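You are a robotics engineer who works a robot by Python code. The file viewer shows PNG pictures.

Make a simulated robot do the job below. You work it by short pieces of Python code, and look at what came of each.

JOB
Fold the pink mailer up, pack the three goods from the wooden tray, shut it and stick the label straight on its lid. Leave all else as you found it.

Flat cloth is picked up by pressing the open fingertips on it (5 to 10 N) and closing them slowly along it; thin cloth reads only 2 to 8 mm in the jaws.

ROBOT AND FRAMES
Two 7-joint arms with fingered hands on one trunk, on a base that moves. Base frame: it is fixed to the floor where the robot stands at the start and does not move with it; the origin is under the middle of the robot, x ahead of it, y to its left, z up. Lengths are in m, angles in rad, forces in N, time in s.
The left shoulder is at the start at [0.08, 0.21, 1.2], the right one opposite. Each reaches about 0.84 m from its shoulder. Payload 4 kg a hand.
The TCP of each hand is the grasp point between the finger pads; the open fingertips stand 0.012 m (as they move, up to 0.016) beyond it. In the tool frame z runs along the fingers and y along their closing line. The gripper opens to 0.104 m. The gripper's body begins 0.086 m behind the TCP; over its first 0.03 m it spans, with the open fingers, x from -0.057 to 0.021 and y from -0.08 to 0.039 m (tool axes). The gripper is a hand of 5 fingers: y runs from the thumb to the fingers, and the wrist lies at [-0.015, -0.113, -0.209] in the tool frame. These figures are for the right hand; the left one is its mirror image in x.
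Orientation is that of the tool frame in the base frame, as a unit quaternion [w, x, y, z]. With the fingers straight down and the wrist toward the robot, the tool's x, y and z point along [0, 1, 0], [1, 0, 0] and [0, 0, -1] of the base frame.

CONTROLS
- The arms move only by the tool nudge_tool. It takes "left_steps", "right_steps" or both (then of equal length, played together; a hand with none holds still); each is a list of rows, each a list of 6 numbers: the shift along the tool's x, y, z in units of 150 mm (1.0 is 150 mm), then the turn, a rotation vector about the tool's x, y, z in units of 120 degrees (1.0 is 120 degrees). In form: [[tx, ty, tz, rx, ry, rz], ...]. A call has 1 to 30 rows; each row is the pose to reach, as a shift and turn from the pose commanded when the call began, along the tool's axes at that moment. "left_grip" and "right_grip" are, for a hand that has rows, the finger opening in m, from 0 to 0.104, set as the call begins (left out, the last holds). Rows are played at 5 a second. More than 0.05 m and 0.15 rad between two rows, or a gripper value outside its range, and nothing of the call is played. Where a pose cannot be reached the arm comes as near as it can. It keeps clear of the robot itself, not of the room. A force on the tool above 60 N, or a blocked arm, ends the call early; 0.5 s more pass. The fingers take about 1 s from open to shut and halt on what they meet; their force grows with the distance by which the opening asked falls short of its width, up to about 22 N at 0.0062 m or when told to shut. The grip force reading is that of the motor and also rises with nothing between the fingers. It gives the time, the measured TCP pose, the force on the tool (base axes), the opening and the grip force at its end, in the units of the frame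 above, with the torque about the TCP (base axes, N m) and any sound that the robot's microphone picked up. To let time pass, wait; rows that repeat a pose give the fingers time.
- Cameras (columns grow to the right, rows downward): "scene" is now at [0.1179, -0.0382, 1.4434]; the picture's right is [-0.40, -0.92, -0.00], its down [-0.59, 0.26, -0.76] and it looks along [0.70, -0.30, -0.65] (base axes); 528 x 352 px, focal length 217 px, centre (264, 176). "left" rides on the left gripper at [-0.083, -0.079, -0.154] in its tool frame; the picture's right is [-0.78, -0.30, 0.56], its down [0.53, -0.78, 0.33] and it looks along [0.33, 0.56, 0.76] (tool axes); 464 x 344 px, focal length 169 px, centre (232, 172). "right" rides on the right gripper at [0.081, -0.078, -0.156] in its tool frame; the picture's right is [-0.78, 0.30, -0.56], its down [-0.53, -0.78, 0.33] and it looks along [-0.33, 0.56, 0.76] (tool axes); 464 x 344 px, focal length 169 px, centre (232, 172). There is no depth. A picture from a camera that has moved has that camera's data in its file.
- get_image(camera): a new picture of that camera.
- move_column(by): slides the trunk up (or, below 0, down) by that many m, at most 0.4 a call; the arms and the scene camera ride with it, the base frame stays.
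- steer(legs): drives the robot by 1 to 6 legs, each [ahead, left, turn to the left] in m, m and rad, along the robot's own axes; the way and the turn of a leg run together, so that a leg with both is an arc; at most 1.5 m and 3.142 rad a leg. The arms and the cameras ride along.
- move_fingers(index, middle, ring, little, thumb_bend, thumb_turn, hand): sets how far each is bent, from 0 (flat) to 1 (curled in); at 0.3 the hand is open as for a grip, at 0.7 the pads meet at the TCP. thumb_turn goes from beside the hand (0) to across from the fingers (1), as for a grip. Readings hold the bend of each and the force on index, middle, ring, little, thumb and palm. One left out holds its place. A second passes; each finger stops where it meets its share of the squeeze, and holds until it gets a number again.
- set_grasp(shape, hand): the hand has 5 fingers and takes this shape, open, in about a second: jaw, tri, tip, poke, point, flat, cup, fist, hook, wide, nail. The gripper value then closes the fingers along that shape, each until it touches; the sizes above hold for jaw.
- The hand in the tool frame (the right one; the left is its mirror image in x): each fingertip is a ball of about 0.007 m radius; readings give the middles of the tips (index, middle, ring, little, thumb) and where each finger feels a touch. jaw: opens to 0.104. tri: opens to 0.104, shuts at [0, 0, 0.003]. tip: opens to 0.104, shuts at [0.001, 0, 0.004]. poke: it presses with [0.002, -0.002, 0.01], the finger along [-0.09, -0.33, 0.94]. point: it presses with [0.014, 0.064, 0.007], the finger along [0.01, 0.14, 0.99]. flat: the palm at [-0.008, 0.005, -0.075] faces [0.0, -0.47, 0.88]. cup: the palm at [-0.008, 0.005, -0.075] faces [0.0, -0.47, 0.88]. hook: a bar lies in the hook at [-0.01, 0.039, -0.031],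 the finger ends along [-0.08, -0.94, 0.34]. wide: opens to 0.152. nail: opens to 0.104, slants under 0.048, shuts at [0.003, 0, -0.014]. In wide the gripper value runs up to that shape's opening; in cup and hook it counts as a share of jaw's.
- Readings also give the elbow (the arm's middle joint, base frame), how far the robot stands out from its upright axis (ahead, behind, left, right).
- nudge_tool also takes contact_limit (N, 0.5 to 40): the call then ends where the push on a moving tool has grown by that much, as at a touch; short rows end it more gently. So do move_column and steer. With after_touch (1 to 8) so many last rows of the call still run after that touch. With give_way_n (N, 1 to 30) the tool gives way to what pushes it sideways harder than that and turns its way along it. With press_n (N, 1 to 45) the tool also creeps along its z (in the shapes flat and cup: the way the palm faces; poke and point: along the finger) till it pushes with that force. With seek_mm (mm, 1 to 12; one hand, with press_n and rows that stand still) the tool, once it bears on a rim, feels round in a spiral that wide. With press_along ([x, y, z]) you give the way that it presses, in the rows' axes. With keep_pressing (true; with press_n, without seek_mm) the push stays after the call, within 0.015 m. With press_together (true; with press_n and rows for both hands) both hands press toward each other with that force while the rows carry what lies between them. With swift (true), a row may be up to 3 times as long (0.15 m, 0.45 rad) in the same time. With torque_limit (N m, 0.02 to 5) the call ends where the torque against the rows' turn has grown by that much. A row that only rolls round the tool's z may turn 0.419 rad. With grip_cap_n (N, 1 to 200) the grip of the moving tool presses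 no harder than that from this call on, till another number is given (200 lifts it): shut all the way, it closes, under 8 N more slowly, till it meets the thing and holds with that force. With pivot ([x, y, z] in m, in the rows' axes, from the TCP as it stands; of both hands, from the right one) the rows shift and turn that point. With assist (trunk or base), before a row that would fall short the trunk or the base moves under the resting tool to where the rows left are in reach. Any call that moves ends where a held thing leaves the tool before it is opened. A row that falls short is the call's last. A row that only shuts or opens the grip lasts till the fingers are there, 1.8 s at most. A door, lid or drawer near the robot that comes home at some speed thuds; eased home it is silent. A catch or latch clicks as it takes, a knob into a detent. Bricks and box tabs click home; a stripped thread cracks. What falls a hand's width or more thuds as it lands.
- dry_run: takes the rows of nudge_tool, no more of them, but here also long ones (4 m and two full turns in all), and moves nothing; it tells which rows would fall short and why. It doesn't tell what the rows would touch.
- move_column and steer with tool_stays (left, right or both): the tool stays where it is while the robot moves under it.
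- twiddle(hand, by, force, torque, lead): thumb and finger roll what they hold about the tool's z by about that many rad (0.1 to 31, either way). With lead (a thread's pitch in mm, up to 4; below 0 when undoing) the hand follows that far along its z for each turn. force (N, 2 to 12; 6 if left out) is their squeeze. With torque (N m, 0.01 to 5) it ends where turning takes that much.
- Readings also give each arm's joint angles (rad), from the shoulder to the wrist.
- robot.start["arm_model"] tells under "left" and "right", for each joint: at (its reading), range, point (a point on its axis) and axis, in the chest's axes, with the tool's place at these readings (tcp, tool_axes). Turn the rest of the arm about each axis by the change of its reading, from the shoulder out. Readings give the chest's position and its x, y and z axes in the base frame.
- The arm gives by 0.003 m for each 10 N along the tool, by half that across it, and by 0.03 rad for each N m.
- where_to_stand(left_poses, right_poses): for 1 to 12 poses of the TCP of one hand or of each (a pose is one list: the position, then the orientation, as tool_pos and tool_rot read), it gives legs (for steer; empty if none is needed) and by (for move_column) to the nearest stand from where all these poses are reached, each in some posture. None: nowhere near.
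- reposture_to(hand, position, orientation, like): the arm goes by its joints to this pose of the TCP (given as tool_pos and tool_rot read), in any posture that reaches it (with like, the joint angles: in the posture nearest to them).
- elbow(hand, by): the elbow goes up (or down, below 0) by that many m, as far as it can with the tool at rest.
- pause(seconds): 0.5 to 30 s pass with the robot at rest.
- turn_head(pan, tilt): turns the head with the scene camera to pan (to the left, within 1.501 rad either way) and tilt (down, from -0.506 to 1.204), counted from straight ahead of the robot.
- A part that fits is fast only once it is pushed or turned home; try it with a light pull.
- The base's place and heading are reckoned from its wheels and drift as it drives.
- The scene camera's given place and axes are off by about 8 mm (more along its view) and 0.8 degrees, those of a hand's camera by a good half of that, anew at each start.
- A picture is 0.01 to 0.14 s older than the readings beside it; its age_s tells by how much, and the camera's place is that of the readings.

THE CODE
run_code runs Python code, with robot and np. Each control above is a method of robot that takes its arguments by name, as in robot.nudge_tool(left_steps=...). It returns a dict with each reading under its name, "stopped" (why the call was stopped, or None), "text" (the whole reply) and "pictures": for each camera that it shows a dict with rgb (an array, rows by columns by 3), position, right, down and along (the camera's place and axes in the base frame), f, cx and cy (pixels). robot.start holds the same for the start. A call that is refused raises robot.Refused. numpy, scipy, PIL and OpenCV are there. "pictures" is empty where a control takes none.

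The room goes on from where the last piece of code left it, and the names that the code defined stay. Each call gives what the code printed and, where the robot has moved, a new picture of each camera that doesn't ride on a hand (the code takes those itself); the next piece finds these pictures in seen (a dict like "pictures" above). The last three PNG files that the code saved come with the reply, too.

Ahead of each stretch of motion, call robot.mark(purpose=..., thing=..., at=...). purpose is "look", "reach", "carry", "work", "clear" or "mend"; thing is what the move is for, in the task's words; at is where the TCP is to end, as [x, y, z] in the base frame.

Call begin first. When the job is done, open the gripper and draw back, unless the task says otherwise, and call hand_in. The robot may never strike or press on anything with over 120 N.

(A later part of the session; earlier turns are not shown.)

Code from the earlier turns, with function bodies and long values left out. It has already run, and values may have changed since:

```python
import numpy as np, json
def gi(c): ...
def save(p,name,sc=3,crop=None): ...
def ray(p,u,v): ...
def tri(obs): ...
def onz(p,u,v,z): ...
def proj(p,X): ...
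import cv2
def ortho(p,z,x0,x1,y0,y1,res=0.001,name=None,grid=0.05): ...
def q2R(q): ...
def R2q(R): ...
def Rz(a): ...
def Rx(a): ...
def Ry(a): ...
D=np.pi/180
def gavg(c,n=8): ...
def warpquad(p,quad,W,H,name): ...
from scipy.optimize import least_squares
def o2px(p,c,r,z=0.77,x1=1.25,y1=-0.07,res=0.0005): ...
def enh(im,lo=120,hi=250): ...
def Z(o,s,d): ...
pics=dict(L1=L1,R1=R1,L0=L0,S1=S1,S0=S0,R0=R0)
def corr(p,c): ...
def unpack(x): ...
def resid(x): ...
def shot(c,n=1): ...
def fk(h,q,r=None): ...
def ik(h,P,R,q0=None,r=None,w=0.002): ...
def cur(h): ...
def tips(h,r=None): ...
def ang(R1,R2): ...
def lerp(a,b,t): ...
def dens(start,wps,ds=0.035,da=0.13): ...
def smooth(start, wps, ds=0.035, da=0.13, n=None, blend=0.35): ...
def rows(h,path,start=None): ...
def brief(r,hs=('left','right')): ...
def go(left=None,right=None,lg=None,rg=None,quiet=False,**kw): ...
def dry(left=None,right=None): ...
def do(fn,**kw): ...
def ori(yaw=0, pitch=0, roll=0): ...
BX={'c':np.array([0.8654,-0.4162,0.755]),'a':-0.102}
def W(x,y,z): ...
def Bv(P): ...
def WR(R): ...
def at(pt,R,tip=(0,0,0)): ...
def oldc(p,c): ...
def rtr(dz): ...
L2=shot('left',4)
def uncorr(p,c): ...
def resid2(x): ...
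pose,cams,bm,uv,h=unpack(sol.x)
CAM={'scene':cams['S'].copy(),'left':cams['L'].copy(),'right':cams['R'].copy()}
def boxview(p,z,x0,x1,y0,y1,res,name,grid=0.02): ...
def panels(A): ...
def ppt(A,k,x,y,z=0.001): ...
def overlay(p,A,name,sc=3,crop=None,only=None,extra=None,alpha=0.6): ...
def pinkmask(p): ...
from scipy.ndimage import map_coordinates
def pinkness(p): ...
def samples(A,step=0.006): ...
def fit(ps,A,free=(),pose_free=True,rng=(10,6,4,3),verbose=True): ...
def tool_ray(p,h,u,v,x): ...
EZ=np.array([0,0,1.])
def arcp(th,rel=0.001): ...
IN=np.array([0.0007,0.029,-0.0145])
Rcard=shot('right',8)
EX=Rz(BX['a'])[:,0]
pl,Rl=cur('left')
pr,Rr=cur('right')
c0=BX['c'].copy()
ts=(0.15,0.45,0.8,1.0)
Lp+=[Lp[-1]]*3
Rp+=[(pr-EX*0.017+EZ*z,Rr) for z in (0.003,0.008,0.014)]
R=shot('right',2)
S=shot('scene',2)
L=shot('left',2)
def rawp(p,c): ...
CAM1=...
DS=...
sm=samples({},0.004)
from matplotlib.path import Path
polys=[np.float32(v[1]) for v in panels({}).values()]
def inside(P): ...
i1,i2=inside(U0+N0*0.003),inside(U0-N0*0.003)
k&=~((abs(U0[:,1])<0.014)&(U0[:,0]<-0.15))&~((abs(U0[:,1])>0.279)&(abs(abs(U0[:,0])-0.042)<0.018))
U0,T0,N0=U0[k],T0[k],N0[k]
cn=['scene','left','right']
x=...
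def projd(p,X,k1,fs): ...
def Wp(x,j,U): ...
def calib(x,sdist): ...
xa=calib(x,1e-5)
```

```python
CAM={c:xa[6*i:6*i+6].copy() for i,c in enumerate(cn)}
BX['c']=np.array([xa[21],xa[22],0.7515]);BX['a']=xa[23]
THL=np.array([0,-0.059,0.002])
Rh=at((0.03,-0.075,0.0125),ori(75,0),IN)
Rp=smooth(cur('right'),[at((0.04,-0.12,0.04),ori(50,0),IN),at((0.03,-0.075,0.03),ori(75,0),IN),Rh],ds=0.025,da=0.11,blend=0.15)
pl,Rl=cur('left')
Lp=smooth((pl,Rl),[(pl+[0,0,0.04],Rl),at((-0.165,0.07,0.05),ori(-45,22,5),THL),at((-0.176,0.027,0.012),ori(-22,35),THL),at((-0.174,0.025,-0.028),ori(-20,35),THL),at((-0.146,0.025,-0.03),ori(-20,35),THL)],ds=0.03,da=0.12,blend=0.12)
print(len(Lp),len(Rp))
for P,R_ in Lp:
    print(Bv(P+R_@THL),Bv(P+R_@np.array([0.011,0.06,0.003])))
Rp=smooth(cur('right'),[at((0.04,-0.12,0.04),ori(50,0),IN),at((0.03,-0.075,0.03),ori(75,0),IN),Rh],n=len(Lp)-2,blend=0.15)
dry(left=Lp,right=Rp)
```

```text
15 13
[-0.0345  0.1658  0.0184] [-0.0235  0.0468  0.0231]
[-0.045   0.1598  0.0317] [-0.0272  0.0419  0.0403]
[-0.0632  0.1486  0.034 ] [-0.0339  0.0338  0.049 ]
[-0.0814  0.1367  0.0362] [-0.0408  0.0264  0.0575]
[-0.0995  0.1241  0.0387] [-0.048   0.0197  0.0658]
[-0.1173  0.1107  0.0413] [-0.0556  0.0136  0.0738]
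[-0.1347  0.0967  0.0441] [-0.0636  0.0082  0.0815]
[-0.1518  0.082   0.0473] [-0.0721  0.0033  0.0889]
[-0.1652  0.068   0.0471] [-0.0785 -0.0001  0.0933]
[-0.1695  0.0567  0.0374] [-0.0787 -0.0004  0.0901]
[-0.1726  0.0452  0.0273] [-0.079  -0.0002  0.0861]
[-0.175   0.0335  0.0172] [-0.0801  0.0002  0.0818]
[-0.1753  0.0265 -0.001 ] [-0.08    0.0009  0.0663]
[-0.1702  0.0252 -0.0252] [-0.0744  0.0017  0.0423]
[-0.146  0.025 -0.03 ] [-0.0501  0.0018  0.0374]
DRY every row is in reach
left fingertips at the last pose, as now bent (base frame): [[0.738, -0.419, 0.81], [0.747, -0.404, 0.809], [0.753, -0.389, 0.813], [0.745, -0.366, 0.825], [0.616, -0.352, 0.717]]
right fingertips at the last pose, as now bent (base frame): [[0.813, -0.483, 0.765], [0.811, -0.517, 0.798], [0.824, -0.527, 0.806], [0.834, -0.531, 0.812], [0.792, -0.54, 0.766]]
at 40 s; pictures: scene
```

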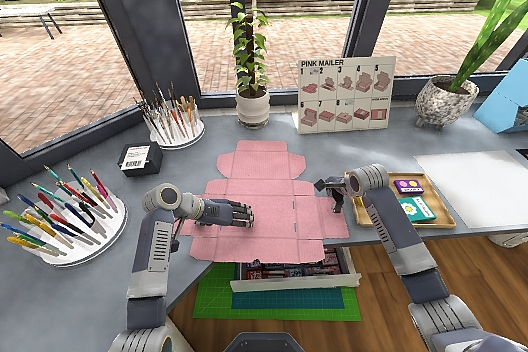

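```python
robot.mark(purpose='reach',thing='front wall of the pink mailer',at=[float(v) for v in Lp[-1][0]])
r=go(left=Lp,right=Rp,lg=0.104)
print(r['left_fingertips'],Bv(tips('left'))[[0,1,4]],Bv(tips('right'))[[0,4]])
p0,R0_=cur('right')
r=go(right=[(p0+[0,0,-0.003],R0_)]*4,press_n=8,keep_pressing=True)
print(Bv(tips('right'))[[0,4]])
R=shot('right',2);S=shot('scene',2);L=shot('left',2);A=fit([S,R,L],{'f':0},free=['f'])
overlay(R,A,'r.png',2.5,extra=tips('left'));overlay(L,A,'l.png',3,extra=tips('left'));overlay(S,A,'s.png',5,(130,110,400,330))
```

```text
t 43.8 stopped: None
  left pos [0.6877, -0.3884, 0.7507] F [0.0, -0.7, 0.2] T [-0.03, 0.0, -0.01] gap 0.103 ff [0.0, 0.1, 0.0, 0.0, 0.0, 0.1] q [0.19, -0.469, -0.463, 1.831, 0.363, -0.194, -0.606]
  right pos [0.8029, -0.5118, 0.7493] F [0.5, 0.2, -0.5] T [0.01, -0.03, -0.02] gap 0.0454 ff [0.1, 0.0, 0.0, 0.0, 0.0, 0.0] q [0.52, 0.784, -1.038, 1.166, 1.175, -1.23, -0.97]
  > left joints allow a turn about the tool's z of: [3.142, -0.175]
  > right joints allow a turn about the tool's z of: [3.665, -1.222]
[[-0.0057, 0.0575, 0.0027], [0.0111, 0.0595, 0.0041], [0.0285, 0.0606, 0.0001], [0.0428, 0.057, -0.0192], [0.0001, -0.06, 0.0025]] [[-0.0589 -0.0135  0.0293]
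 [-0.0508  0.0014  0.0295]
 [-0.1478  0.0263 -0.0367]] [[ 0.0309 -0.0728  0.0117]
 [ 0.0152 -0.1317  0.0134]]
t 45.0 stopped: None
  left pos [0.6877, -0.3884, 0.7506] F [0.9, -0.2, 0.2] T [0.02, 0.01, 0.0] gap 0.103 ff [0.0, 0.0, 0.1, 0.1, 0.2, 0.1] q [0.192, -0.468, -0.464, 1.827, 0.363, -0.194, -0.606]
  right pos [0.8038, -0.5115, 0.7466] F [-1.0, -0.7, 8.4] T [-0.03, 0.01, -0.04] gap 0.0453 ff [4.1, 0.0, 0.1, 0.1, 4.8, 0.0] q [0.515, 0.78, -1.037, 1.152, 1.176, -1.218, -0.984]
  > left_mean force: [-0.21, -0.31, -0.08]
  > right_mean force: [-1.34, -0.92, 8.98]
  > right_still pressing with: 8
  > right_touch: [[0.0043, 0.026, -0.0064], -, -, -, [-0.0018, -0.025, -0.007]]
  > right joints allow a turn about the tool's z of: [3.491, -1.222]
[[ 0.0319 -0.0725  0.0091]
 [ 0.0159 -0.1313  0.0106]]
fit [ 0.7949 -0.4077  0.7515] -5.82 {'f': 1.8} n [298, 108, 180] med 0.77
at 45 s; pictures: scene, r.png, l.png, s.png
```

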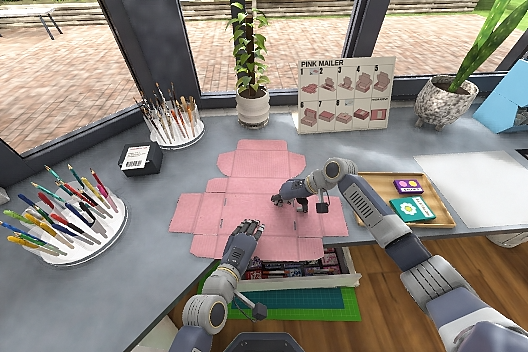

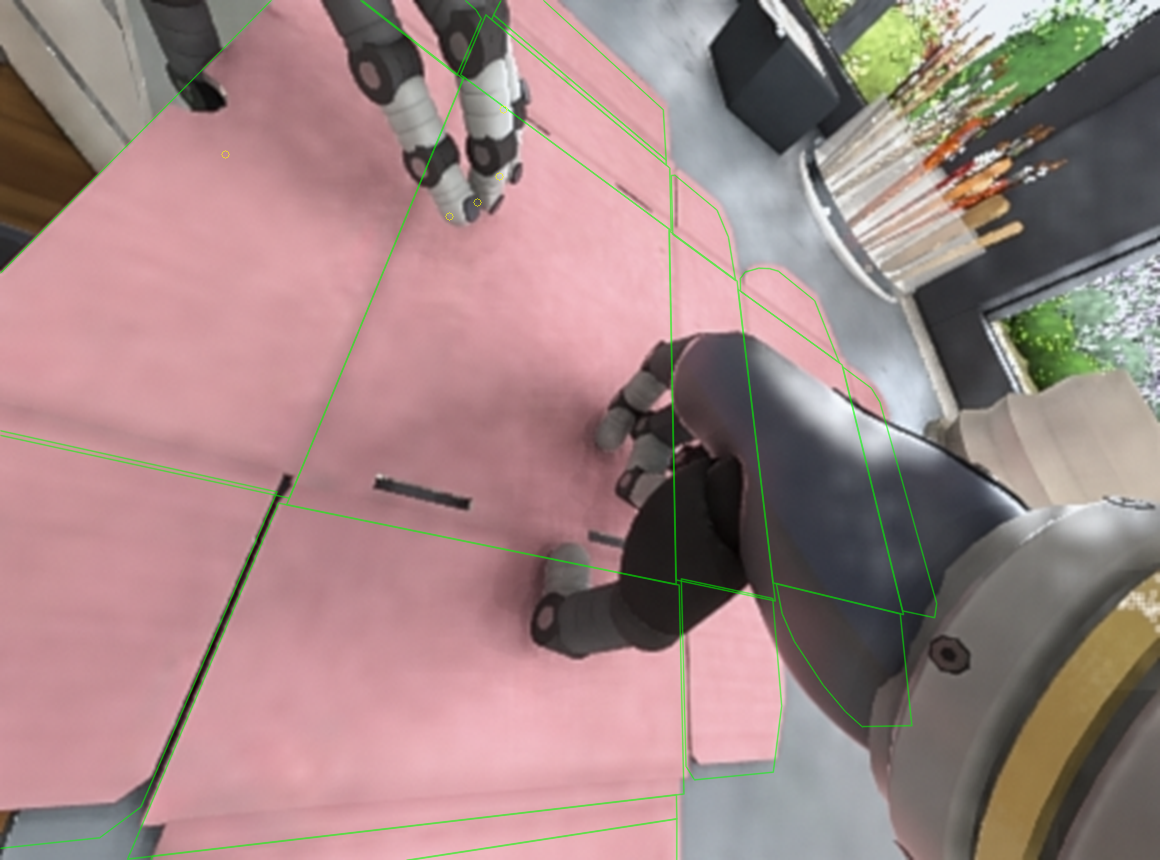

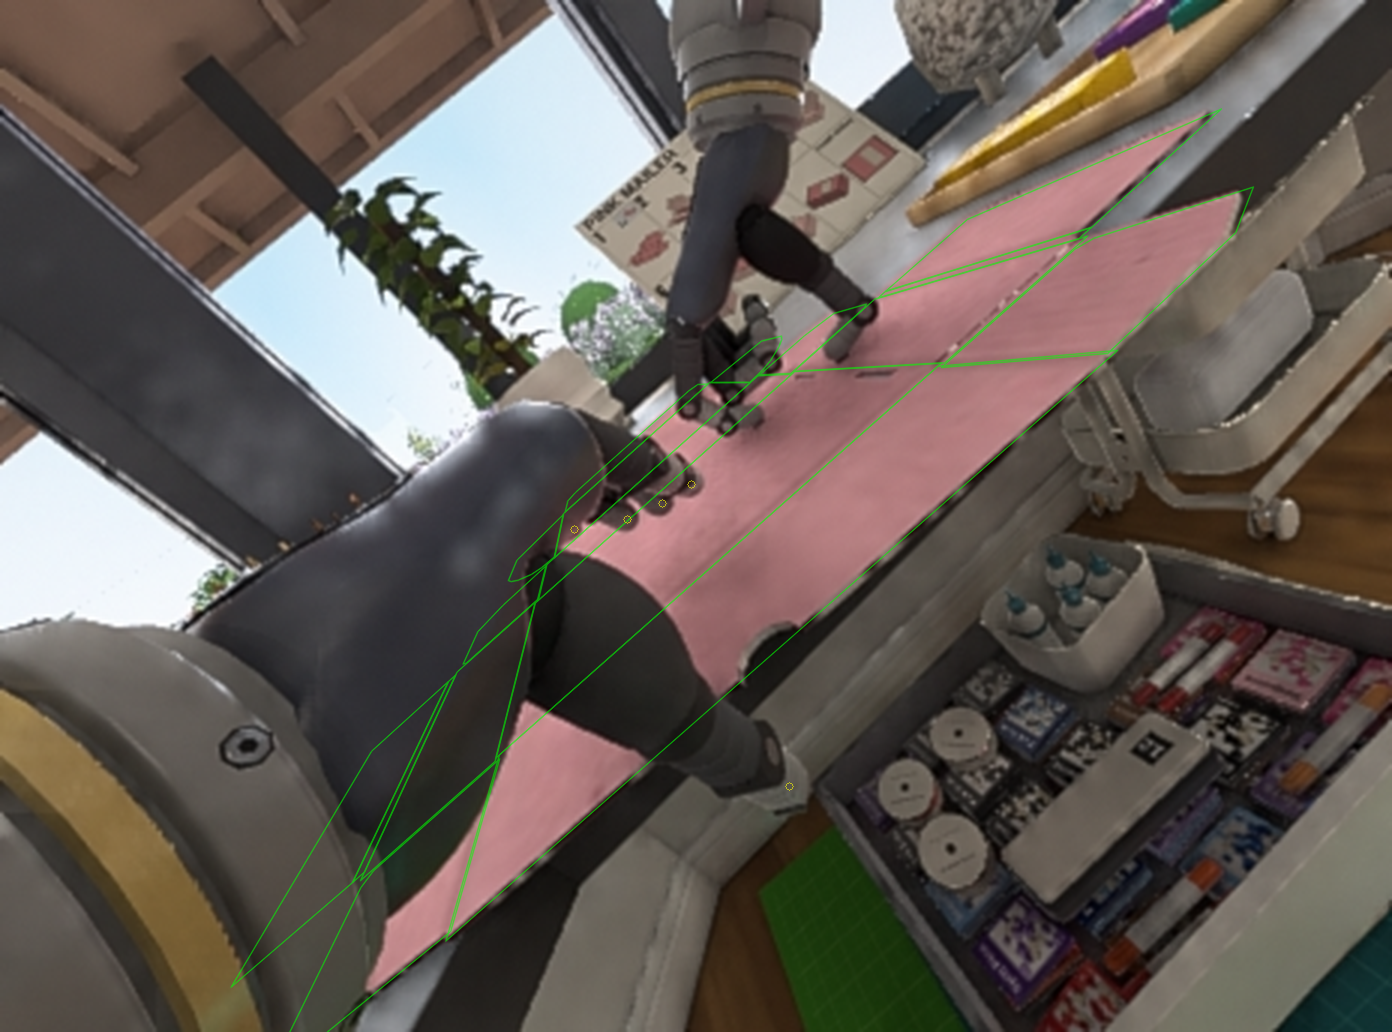

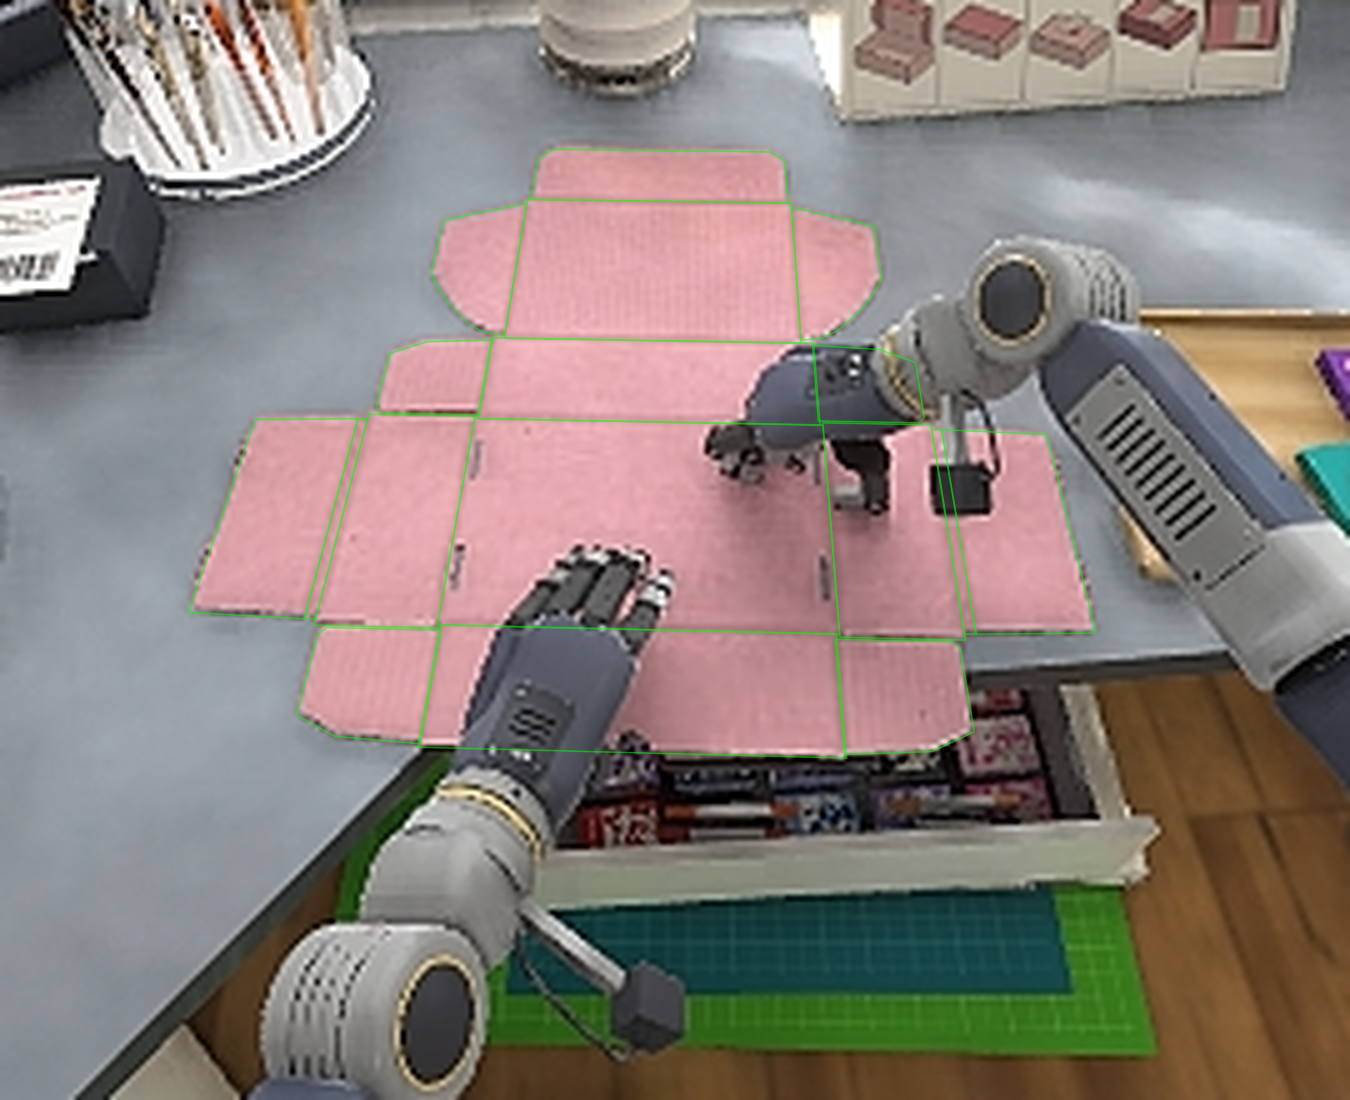

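```python
print(Bv(tips('left'))[4])
def ballf(th,rho,Y): 
    t=th*D;return (-0.079-rho*np.cos(t)-0.008*np.sin(t),Y,0.001+rho*np.sin(t)-0.008*np.cos(t))
robot.mark(purpose='work',thing='front wall of the pink mailer',at=[float(v) for v in at(ballf(118,0.055,0.022),ori(-8,15),THL)[0]])
Lp=[at((-0.149,0.026,-0.026),ori(-20,35),THL),at((-0.144,0.026,-0.012),ori(-20,35),THL)]
for th,rho,yaw,pit in [(10,.062,-19,35),(25,.06,-18,34),(42,.058,-17,32),(60,.056,-15,28),(77,.055,-13,24),(93,.055,-11,20),(106,.055,-9,17),(115,.055,-8,15),(118,.055,-8,15),(118,.055,-8,15),(118,.055,-8,15)]:
    Lp.append(at(ballf(th,rho,0.024),ori(yaw,pit),THL))
r=go(left=Lp)
print(Bv(tips('left'))[[0,4]])
R=shot('right',2);S=shot('scene',2);L=shot('left',2);A=fit([S,R,L],{'f':115},free=['f'],pose_free=False)
overlay(R,A,'r.png',2.5,extra=tips('left'));overlay(L,A,'l.png',2.5,extra=tips('left'));overlay(S,A,'s.png',5,(130,110,400,330))
```

```text
[-0.1536  0.0254 -0.0368]
t 48.5 stopped: None
  left pos [0.7898, -0.3903, 0.8249] F [-2.5, 1.3, 0.1] T [0.02, 0.06, -0.04] gap 0.101 ff [0.0, 0.1, 0.0, 0.0, 2.8, 0.0] q [0.143, 0.264, -0.705, 1.799, -0.202, -1.168, 0.461]
  right pos [0.8041, -0.5117, 0.7466] F [1.4, -1.2, 8.3] T [0.04, 0.0, -0.05] gap 0.0445 ff [4.2, 0.0, 0.0, 0.1, 4.3, 0.0] q [0.518, 0.775, -1.035, 1.157, 1.175, -1.218, -0.984]
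  > left_mean force: [-2.04, 1.83, 0.7]
  > left_touch: [-, -, -, -, [-0.0014, -0.0522, -0.0026]]
  > right_mean force: [1.2, -0.8, 5.99]
  > right_still pressing with: 8
  > right_touch: [[0.0049, 0.0266, -0.0068], -, -, -, [-0.0021, -0.0255, -0.0075]]
  > left joints allow a turn about the tool's z of: [3.84, -3.142]
[[ 0.0481  0.0036  0.0858]
 [-0.0638  0.0247  0.0571]]
fit [ 0.7949 -0.4077  0.7515] -5.82 {'f': 63.5} n [77, 27, 47] med 1.7
at 49 s; pictures: scene, r.png, l.png, s.png
```

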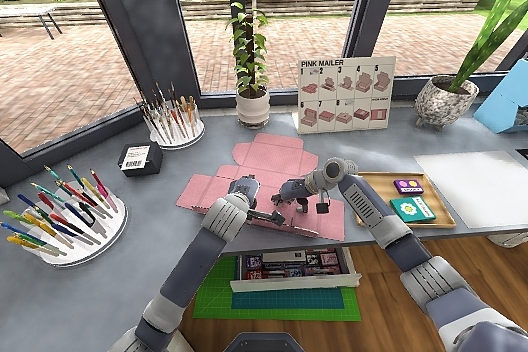

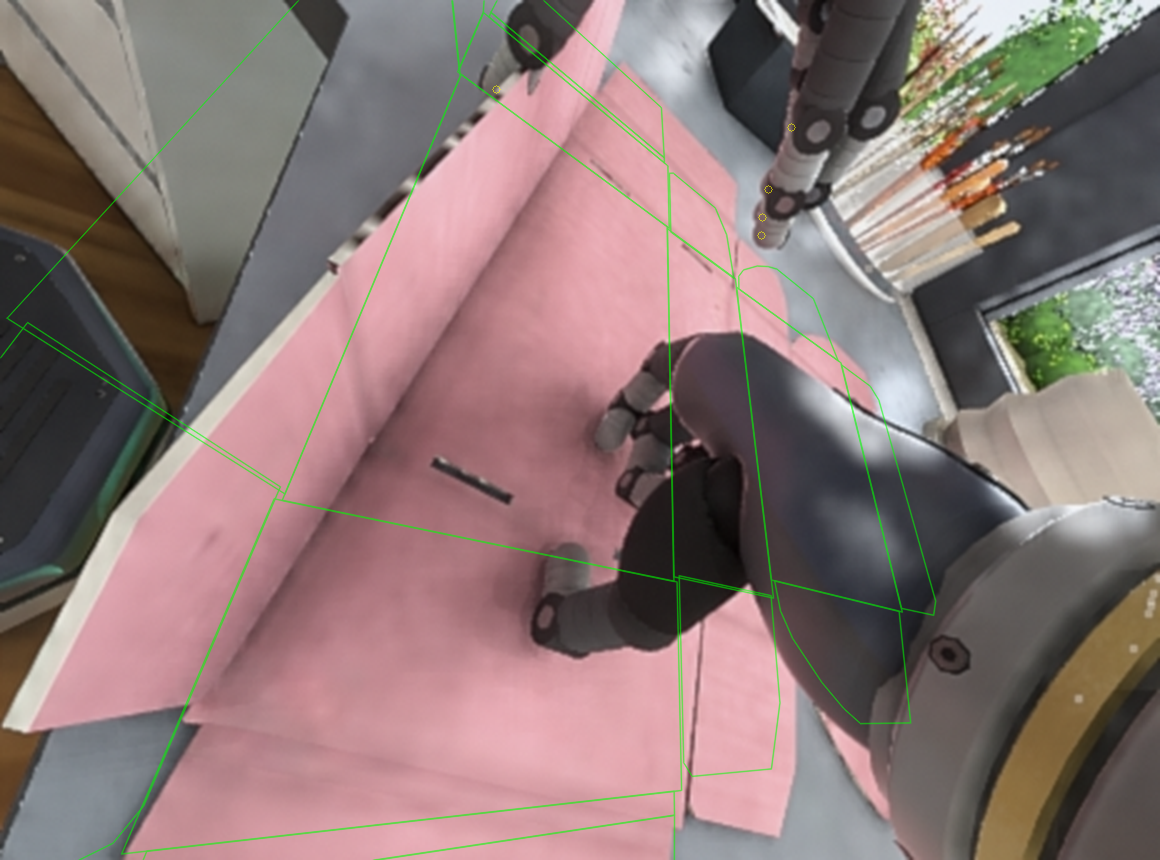

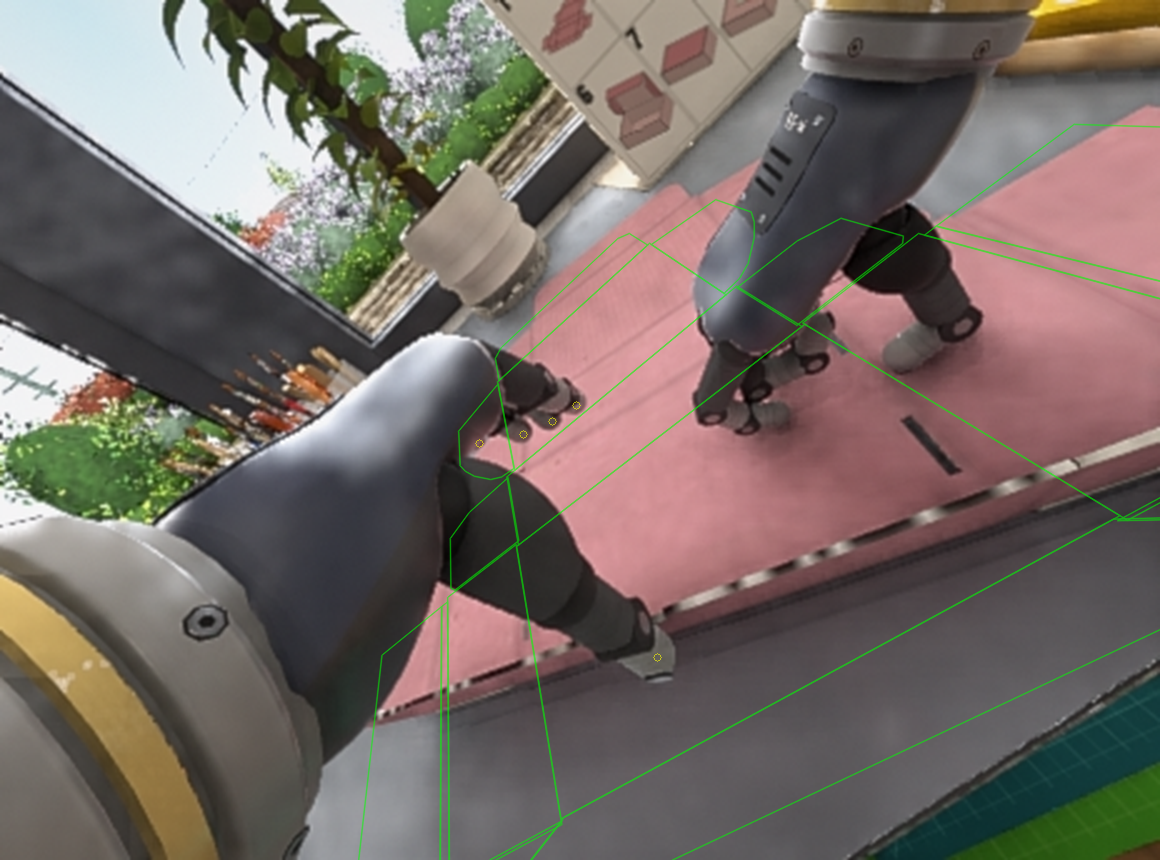

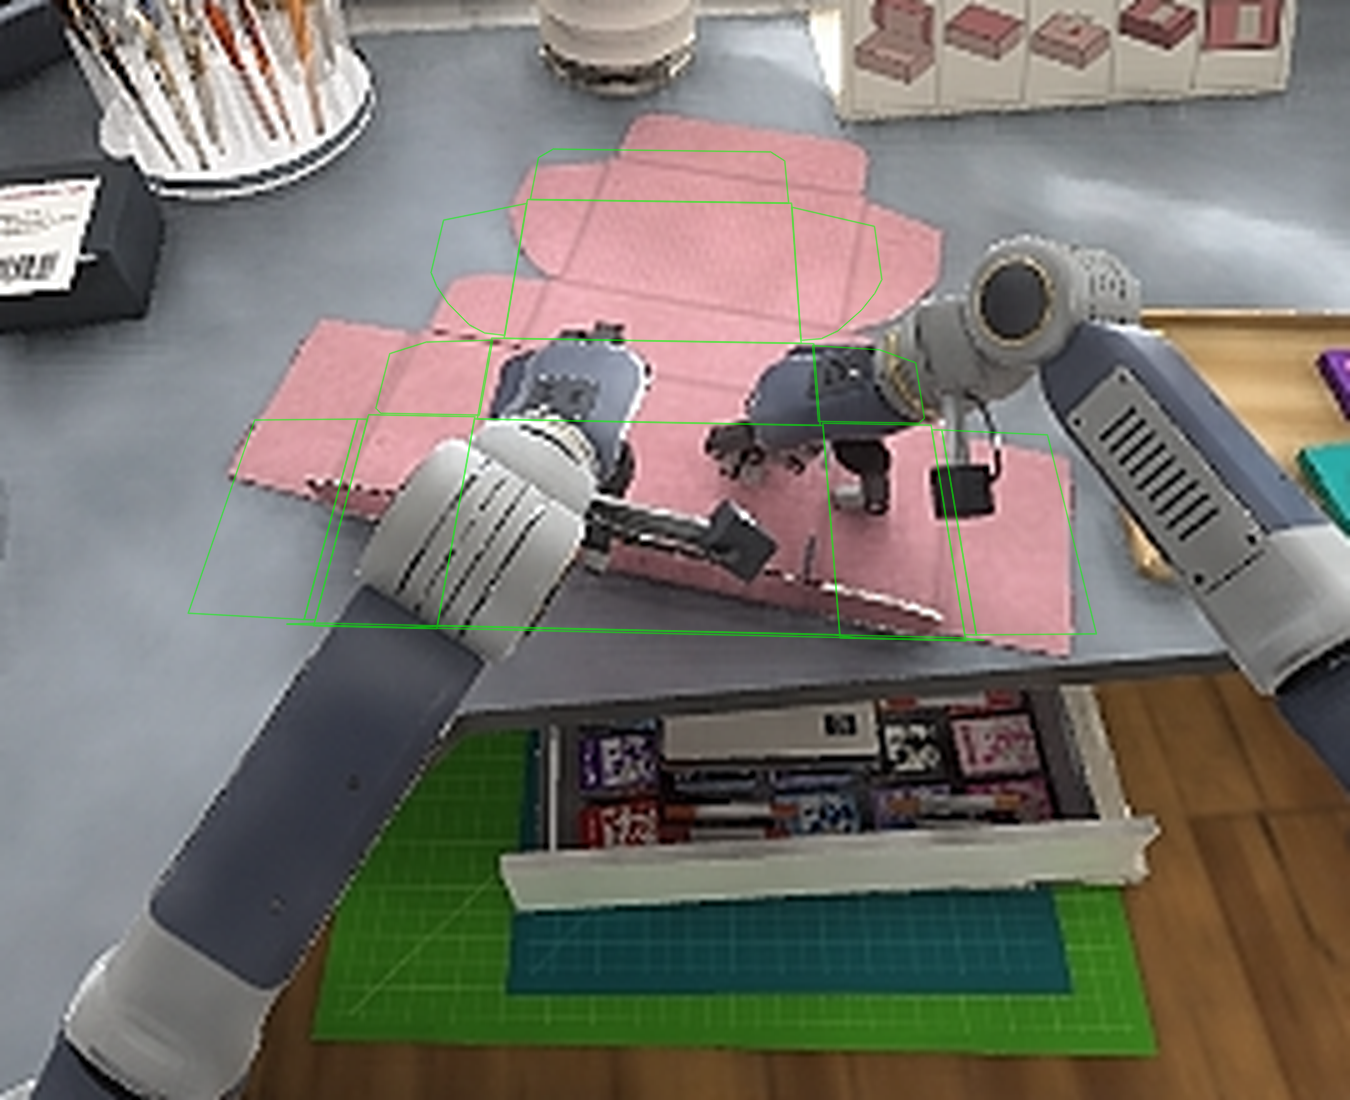

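```python
def fitpts(ob,A,free=(),pose_free=True):
    A=dict(A)
    def f(x):
        B=dict(A);B.update(zip(free,x[3:]));P=panels(B);r=[]
        for p,k,xy,px in ob:
            X=Rz(x[2])@(P[k][0]@np.array([xy[0],xy[1],0.001,1]))[:3]+[x[0],x[1],BX['c'][2]];r+=list(proj(p,X)-px)
        return np.r_[r,(x[:3]-x0[:3])*(1 if pose_free else 1e6),(x[3:]-x0[3:])*1e-3]
    x0=np.r_[BX['c'][:2],BX['a'],[A.get(k,0) for k in free]];s=least_squares(f,x0,x_scale=np.r_[.001,.001,.005,[1.]*len(free)]);x=s.x
    if pose_free: BX['c']=np.r_[x[:2],BX['c'][2]];BX['a']=x[2]
    A.update(zip(free,[round(float(v),1) for v in x[3:]]));print('fitpts',BX['c'],round(BX['a']/D,2),{k:A[k] for k in free},np.round(s.fun[:2*len(ob)],1));return A
sp=lambda u,v:np.array([130+u/5,110+v/5])
A=fitpts([(S,'iL',(-.0745,.281),sp(228,476)),(S,'iL',(.0745,.281),sp(320,319)),(S,'iR',(-.0745,-.281),sp(1070,656)),(S,'wR',(.284,-.18),sp(943,231)),(S,'efR',(-.138,-.1965),sp(942,620)),(R,'f',(-.155,-.122),np.array([335,268])/2.5)],{'f':80},free=['f'])
A=fit([S,R,L],A,free=['f','efL','efR'],rng=(5,4,3))
print(Bv(tips('left'))[[0,4]],Bv(tips('right'))[[0,4]])
overlay(R,A,'r.png',2.5,extra=tips('left'));overlay(S,A,'s.png',5,(130,110,400,330))
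```

```text
fitpts [ 0.8358 -0.4103  0.7515] -18.37 {'f': 75.1} [-1.5 -0.6 -0.4 -0.7 -1.5  1.1 -0.   0.1 -1.5 -0.8 -0.4  0.8]
fit [ 0.835  -0.411   0.7515] -17.84 {'f': 75.0, 'efL': -1.7, 'efR': -1.5} n [332, 188, 167] med 0.78
[[ 0.0071  0.0043  0.0858]
 [-0.1067  0.0017  0.0571]] [[ 0.002  -0.0752  0.0092]
 [-0.001  -0.1354  0.0096]]
at 49 s; pictures: r.png, s.png
```

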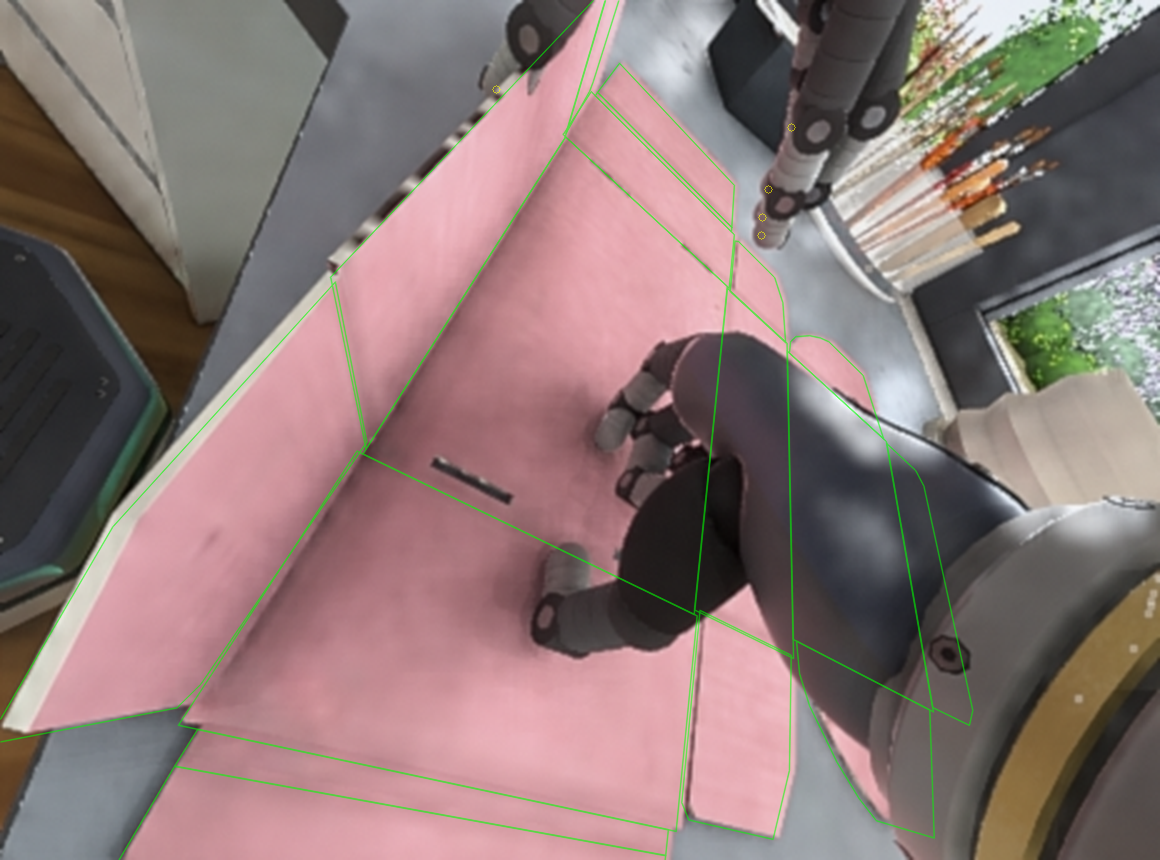

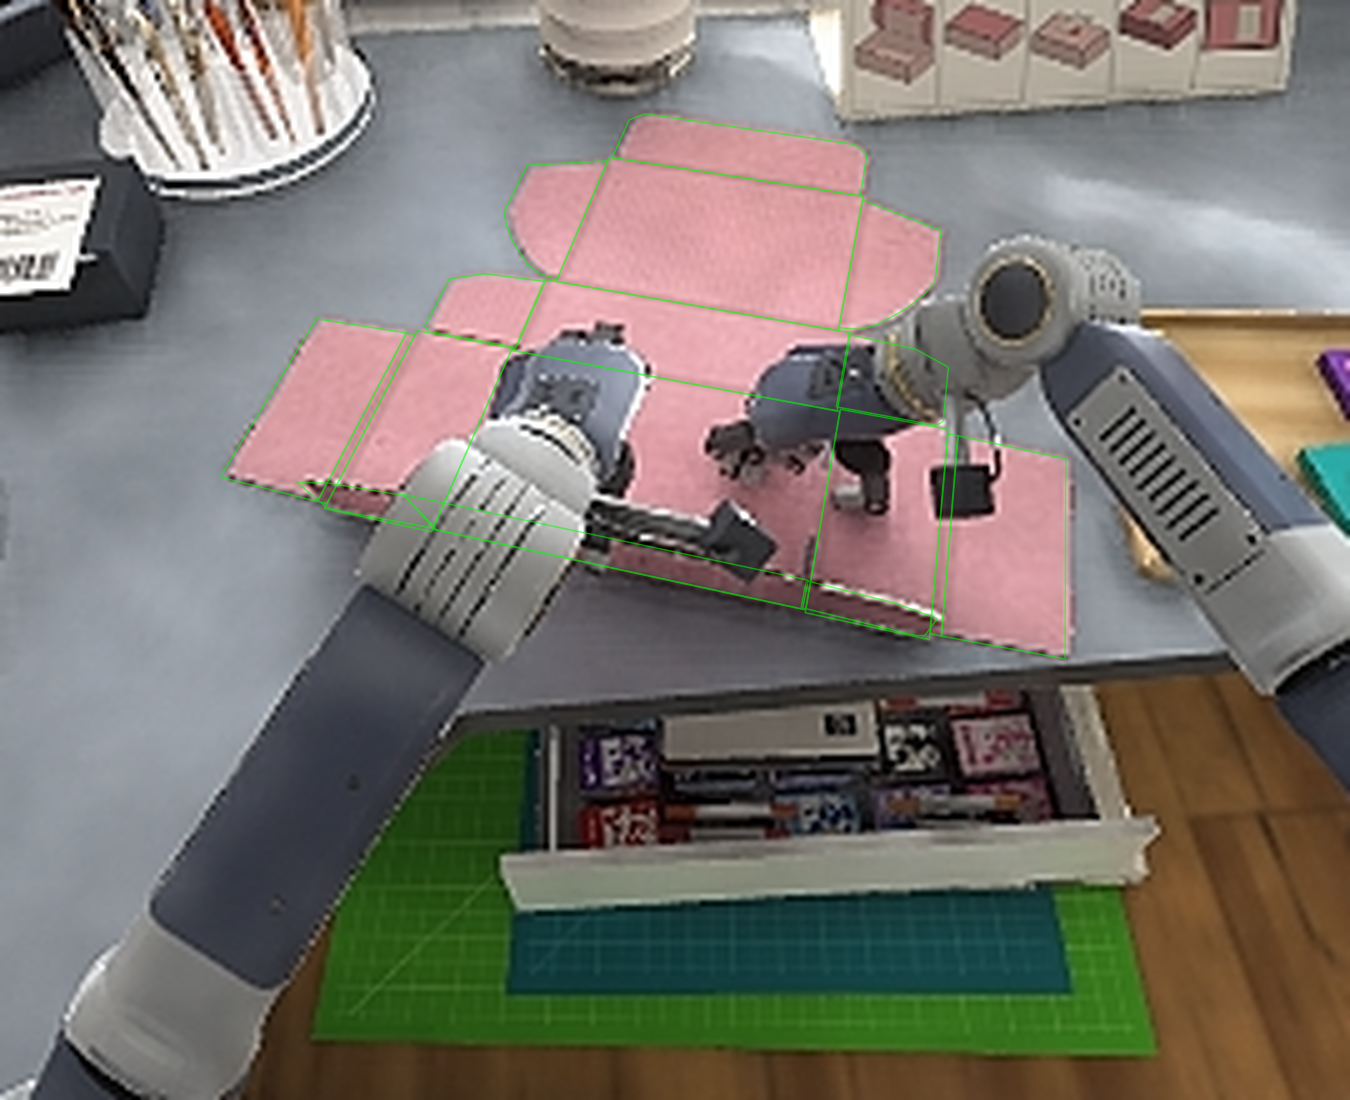

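```python
p0,R0_=cur('right')
r=go(right=[(p0+[0,0,-0.003],R0_)]*3,press_n=20,keep_pressing=True)
print(Bv(tips('right'))[[0,4]])
Lp=[]
for th,rho,yaw,pit in [(77,.060,3,15),(83,.058,3,15),(90,.056,2,15),(98,.055,2,15),(106,.055,1,15),(113,.055,0,15),(120,.055,0,15),(125,.055,0,15),(127,.055,0,15),(127,.055,0,15),(127,.055,0,15)]:
    Lp.append(at(ballf(th,rho,0.003),ori(yaw,pit),THL))
r=go(left=Lp)
R=shot('right',2);S=shot('scene',2);L=shot('left',2);A['f']=122;A=fit([S,R,L],A,free=['f'])
print(Bv(tips('left'))[[0,4]],Bv(tips('right'))[[0,4]])
overlay(R,A,'r.png',2.5,extra=tips('left'));overlay(L,A,'l.png',2.5,extra=tips('left'));overlay(S,A,'s.png',5,(130,110,400,330))
```

```text
t 49.6 stopped: None
  left pos [0.7904, -0.3896, 0.824] F [-2.9, 2.1, -0.8] T [0.01, 0.03, -0.03] gap 0.1035 ff [0.0, 0.0, 0.0, 0.0, 3.2, 0.0] q [0.143, 0.265, -0.705, 1.794, -0.201, -1.164, 0.461]
  right pos [0.8042, -0.5116, 0.7462] F [-1.2, -1.3, 20.7] T [-0.12, 0.03, -0.06] gap 0.0451 ff [7.1, 0.0, 0.0, 0.0, 13.9, 0.0] q [0.515, 0.777, -1.033, 1.15, 1.171, -1.213, -0.986]
  > left_mean force: [-2.79, 1.57, -0.22]
  > left_touch: [-, -, -, -, [-0.0003, -0.052, -0.002]]
  > right_mean force: [-1.57, -1.84, 20.26]
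  > right_still pressing with: 20
  > right_touch: [[0.0054, 0.0273, -0.0071], -, -, -, [-0.0017, -0.0251, -0.0064]]
  > right joints allow a turn about the tool's z of: [2.094, -1.222]
[[ 0.0022 -0.075   0.0087]
 [-0.0012 -0.1352  0.0093]]
t 52.1 stopped: None
  left pos [0.838, -0.4108, 0.8172] F [-3.4, 2.0, 0.6] T [0.05, 0.09, -0.01] gap 0.1011 ff [0.1, 0.0, 0.0, 0.0, 3.8, 0.1] q [0.103, 0.433, -0.682, 1.585, -0.073, -1.077, 0.428]
  right pos [0.8059, -0.511, 0.7459] F [-1.9, -2.4, 21.2] T [-0.03, 0.04, -0.09] gap 0.0451 ff [8.6, 0.0, 0.0, 0.0, 11.5, 0.0] q [0.513, 0.777, -1.031, 1.15, 1.173, -1.213, -0.986]
  > left_mean force: [-3.99, 1.83, 0.06]
  > left_touch: [-, -, -, -, [-0.0002, -0.0561, 0.0051]]
  > right_mean force: [-0.96, -1.71, 20.13]
  > right_still pressing with: 20
  > right_touch: [[0.005, 0.0256, -0.0061], -, -, -, [-0.0014, -0.0239, -0.0068]]
  > left joints allow a turn about the tool's z of: [3.316, -2.793]
fit [ 0.8321 -0.4114  0.7515] -18.05 {'f': 126.8} n [327, 247, 223] med 0.65
[[ 0.0616 -0.003   0.078 ]
 [-0.0516  0.0026  0.0482]] [[ 0.0061 -0.0738  0.0079]
 [ 0.003  -0.1339  0.0089]]
at 52 s; pictures: scene, r.png, l.png, s.png
```

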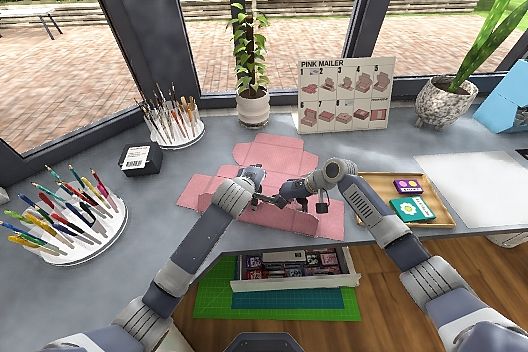

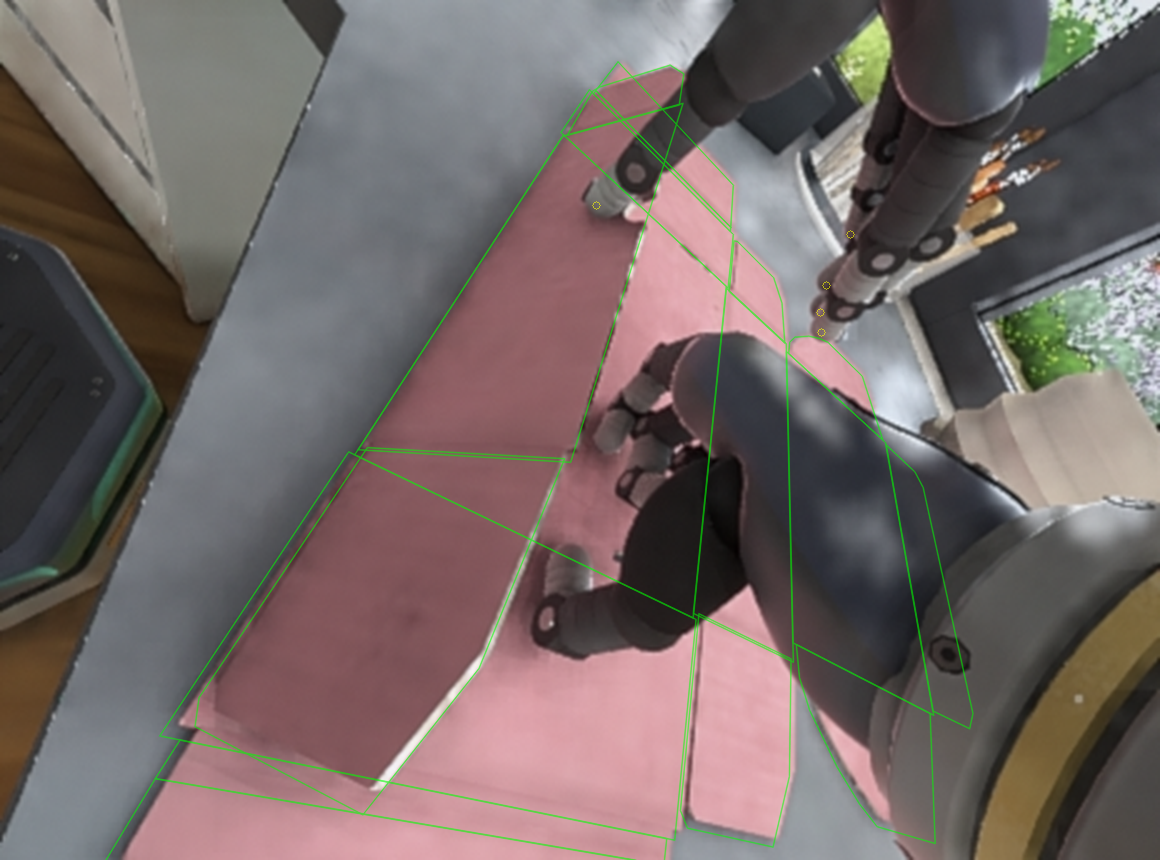

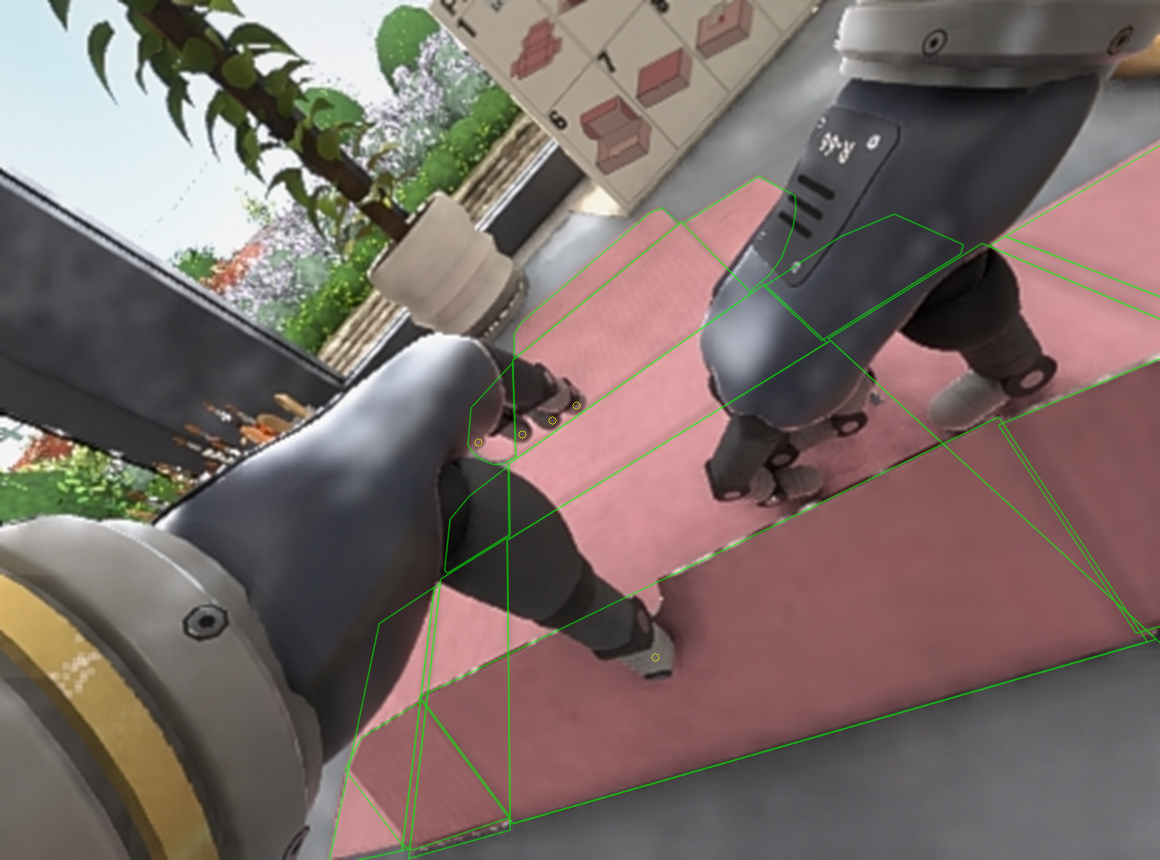

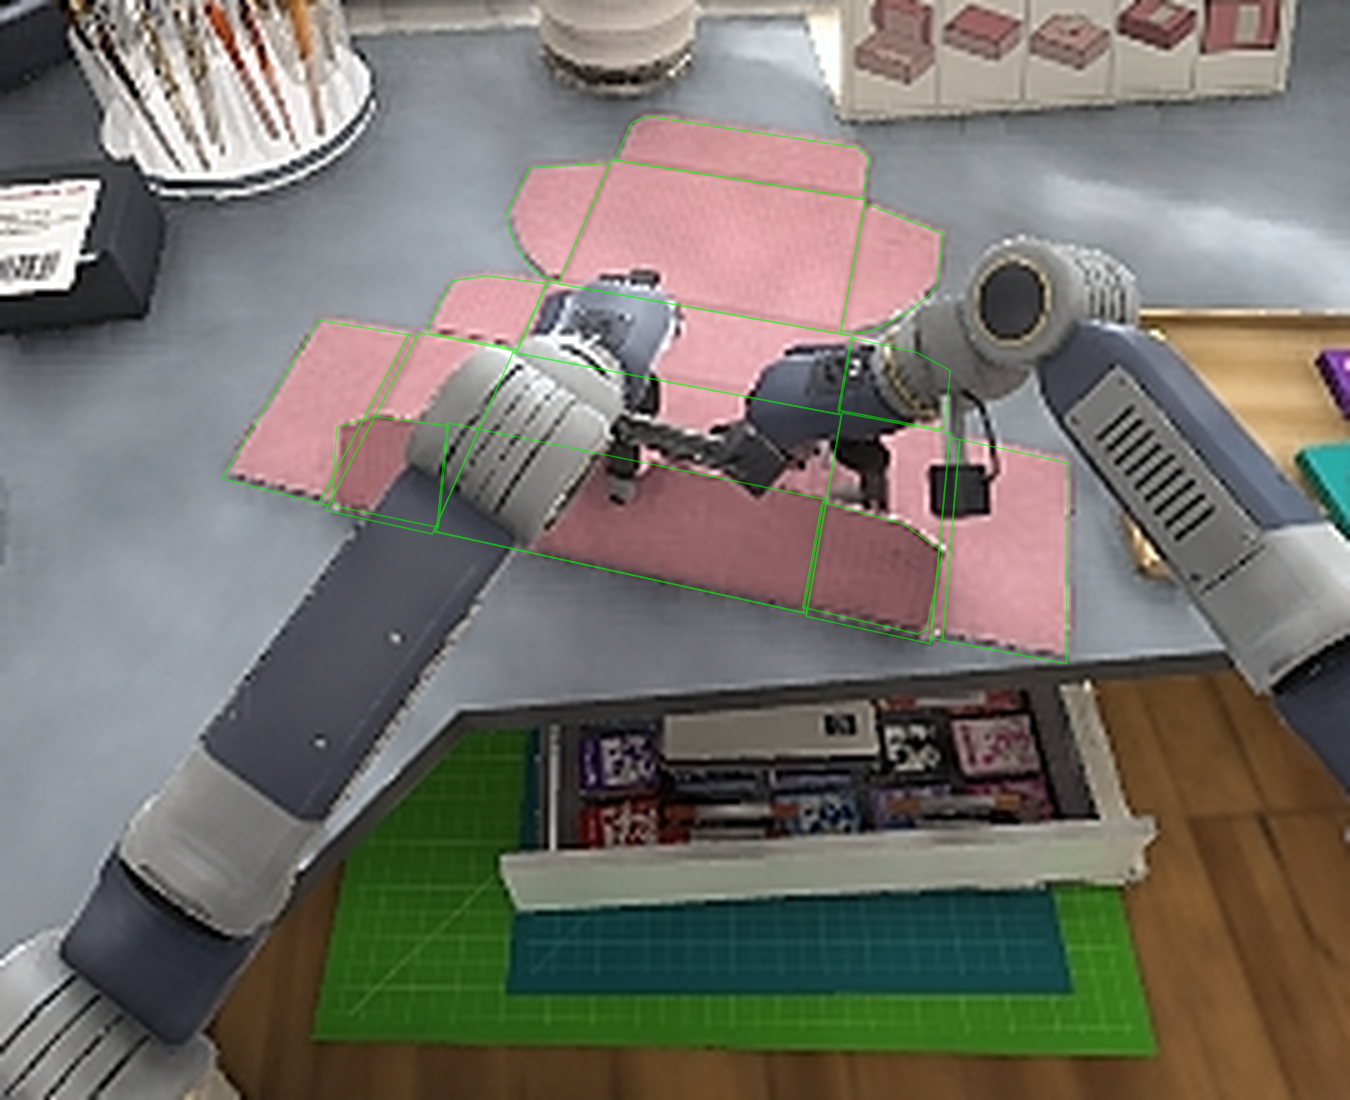

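```python
Lp=[at(ballf(th,rho,0.004),ori(0,pit),THL) for th,rho,pit in [(118,.055,14),(104,.055,12),(88,.055,9),(72,.056,6)]]+[at((-0.127,0.005,0.046),ori(0,3),THL),at((-0.079,0.005,0.044),ori(0,0))]
r=go(left=Lp)
R=shot('right',2);S=shot('scene',2);L=shot('left',2);A['f']=92;A=fit([S,R,L],A,free=['f'],rng=(20,14,10,6,4,3))
print(Bv(tips('left'))[[0,4]],Bv(tips('right'))[[0,4]])
overlay(R,A,'r.png',2.5,extra=tips('left'));overlay(L,A,'l.png',2.5,extra=tips('left'));overlay(S,A,'s.png',5,(130,110,400,330))
```

```text
t 54.6 stopped: None
  left pos [0.7625, -0.3795, 0.7925] F [-0.3, 0.9, 0.1] T [-0.01, -0.02, 0.01] gap 0.103 ff [0.1, 0.0, 0.0, 0.0, 0.0, 0.0] q [0.169, 0.344, -0.709, 1.735, 0.016, -1.382, 0.342]
  right pos [0.8057, -0.5113, 0.7459] F [-0.8, -2.8, 20.1] T [-0.12, 0.06, -0.11] gap 0.0447 ff [7.7, 0.0, 0.1, 0.0, 12.9, 0.0] q [0.515, 0.775, -1.031, 1.152, 1.173, -1.213, -0.986]
  > right_still pressing with: 20
  > right_touch: [[0.0052, 0.025, -0.0058], -, -, -, [-0.0017, -0.0251, -0.0071]]
  > left joints allow a turn about the tool's z of: [3.491, -2.967]
fit [ 0.8367 -0.411   0.7515] -18.09 {'f': -797.8} n [241, 133, 144] med 0.44
[[-0.0228  0.0013  0.0383]
 [-0.1399  0.0072  0.0389]] [[ 0.0023 -0.0755  0.0089]
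 [-0.0008 -0.1355  0.0096]]
at 55 s; pictures: scene, r.png, l.png, s.png
```

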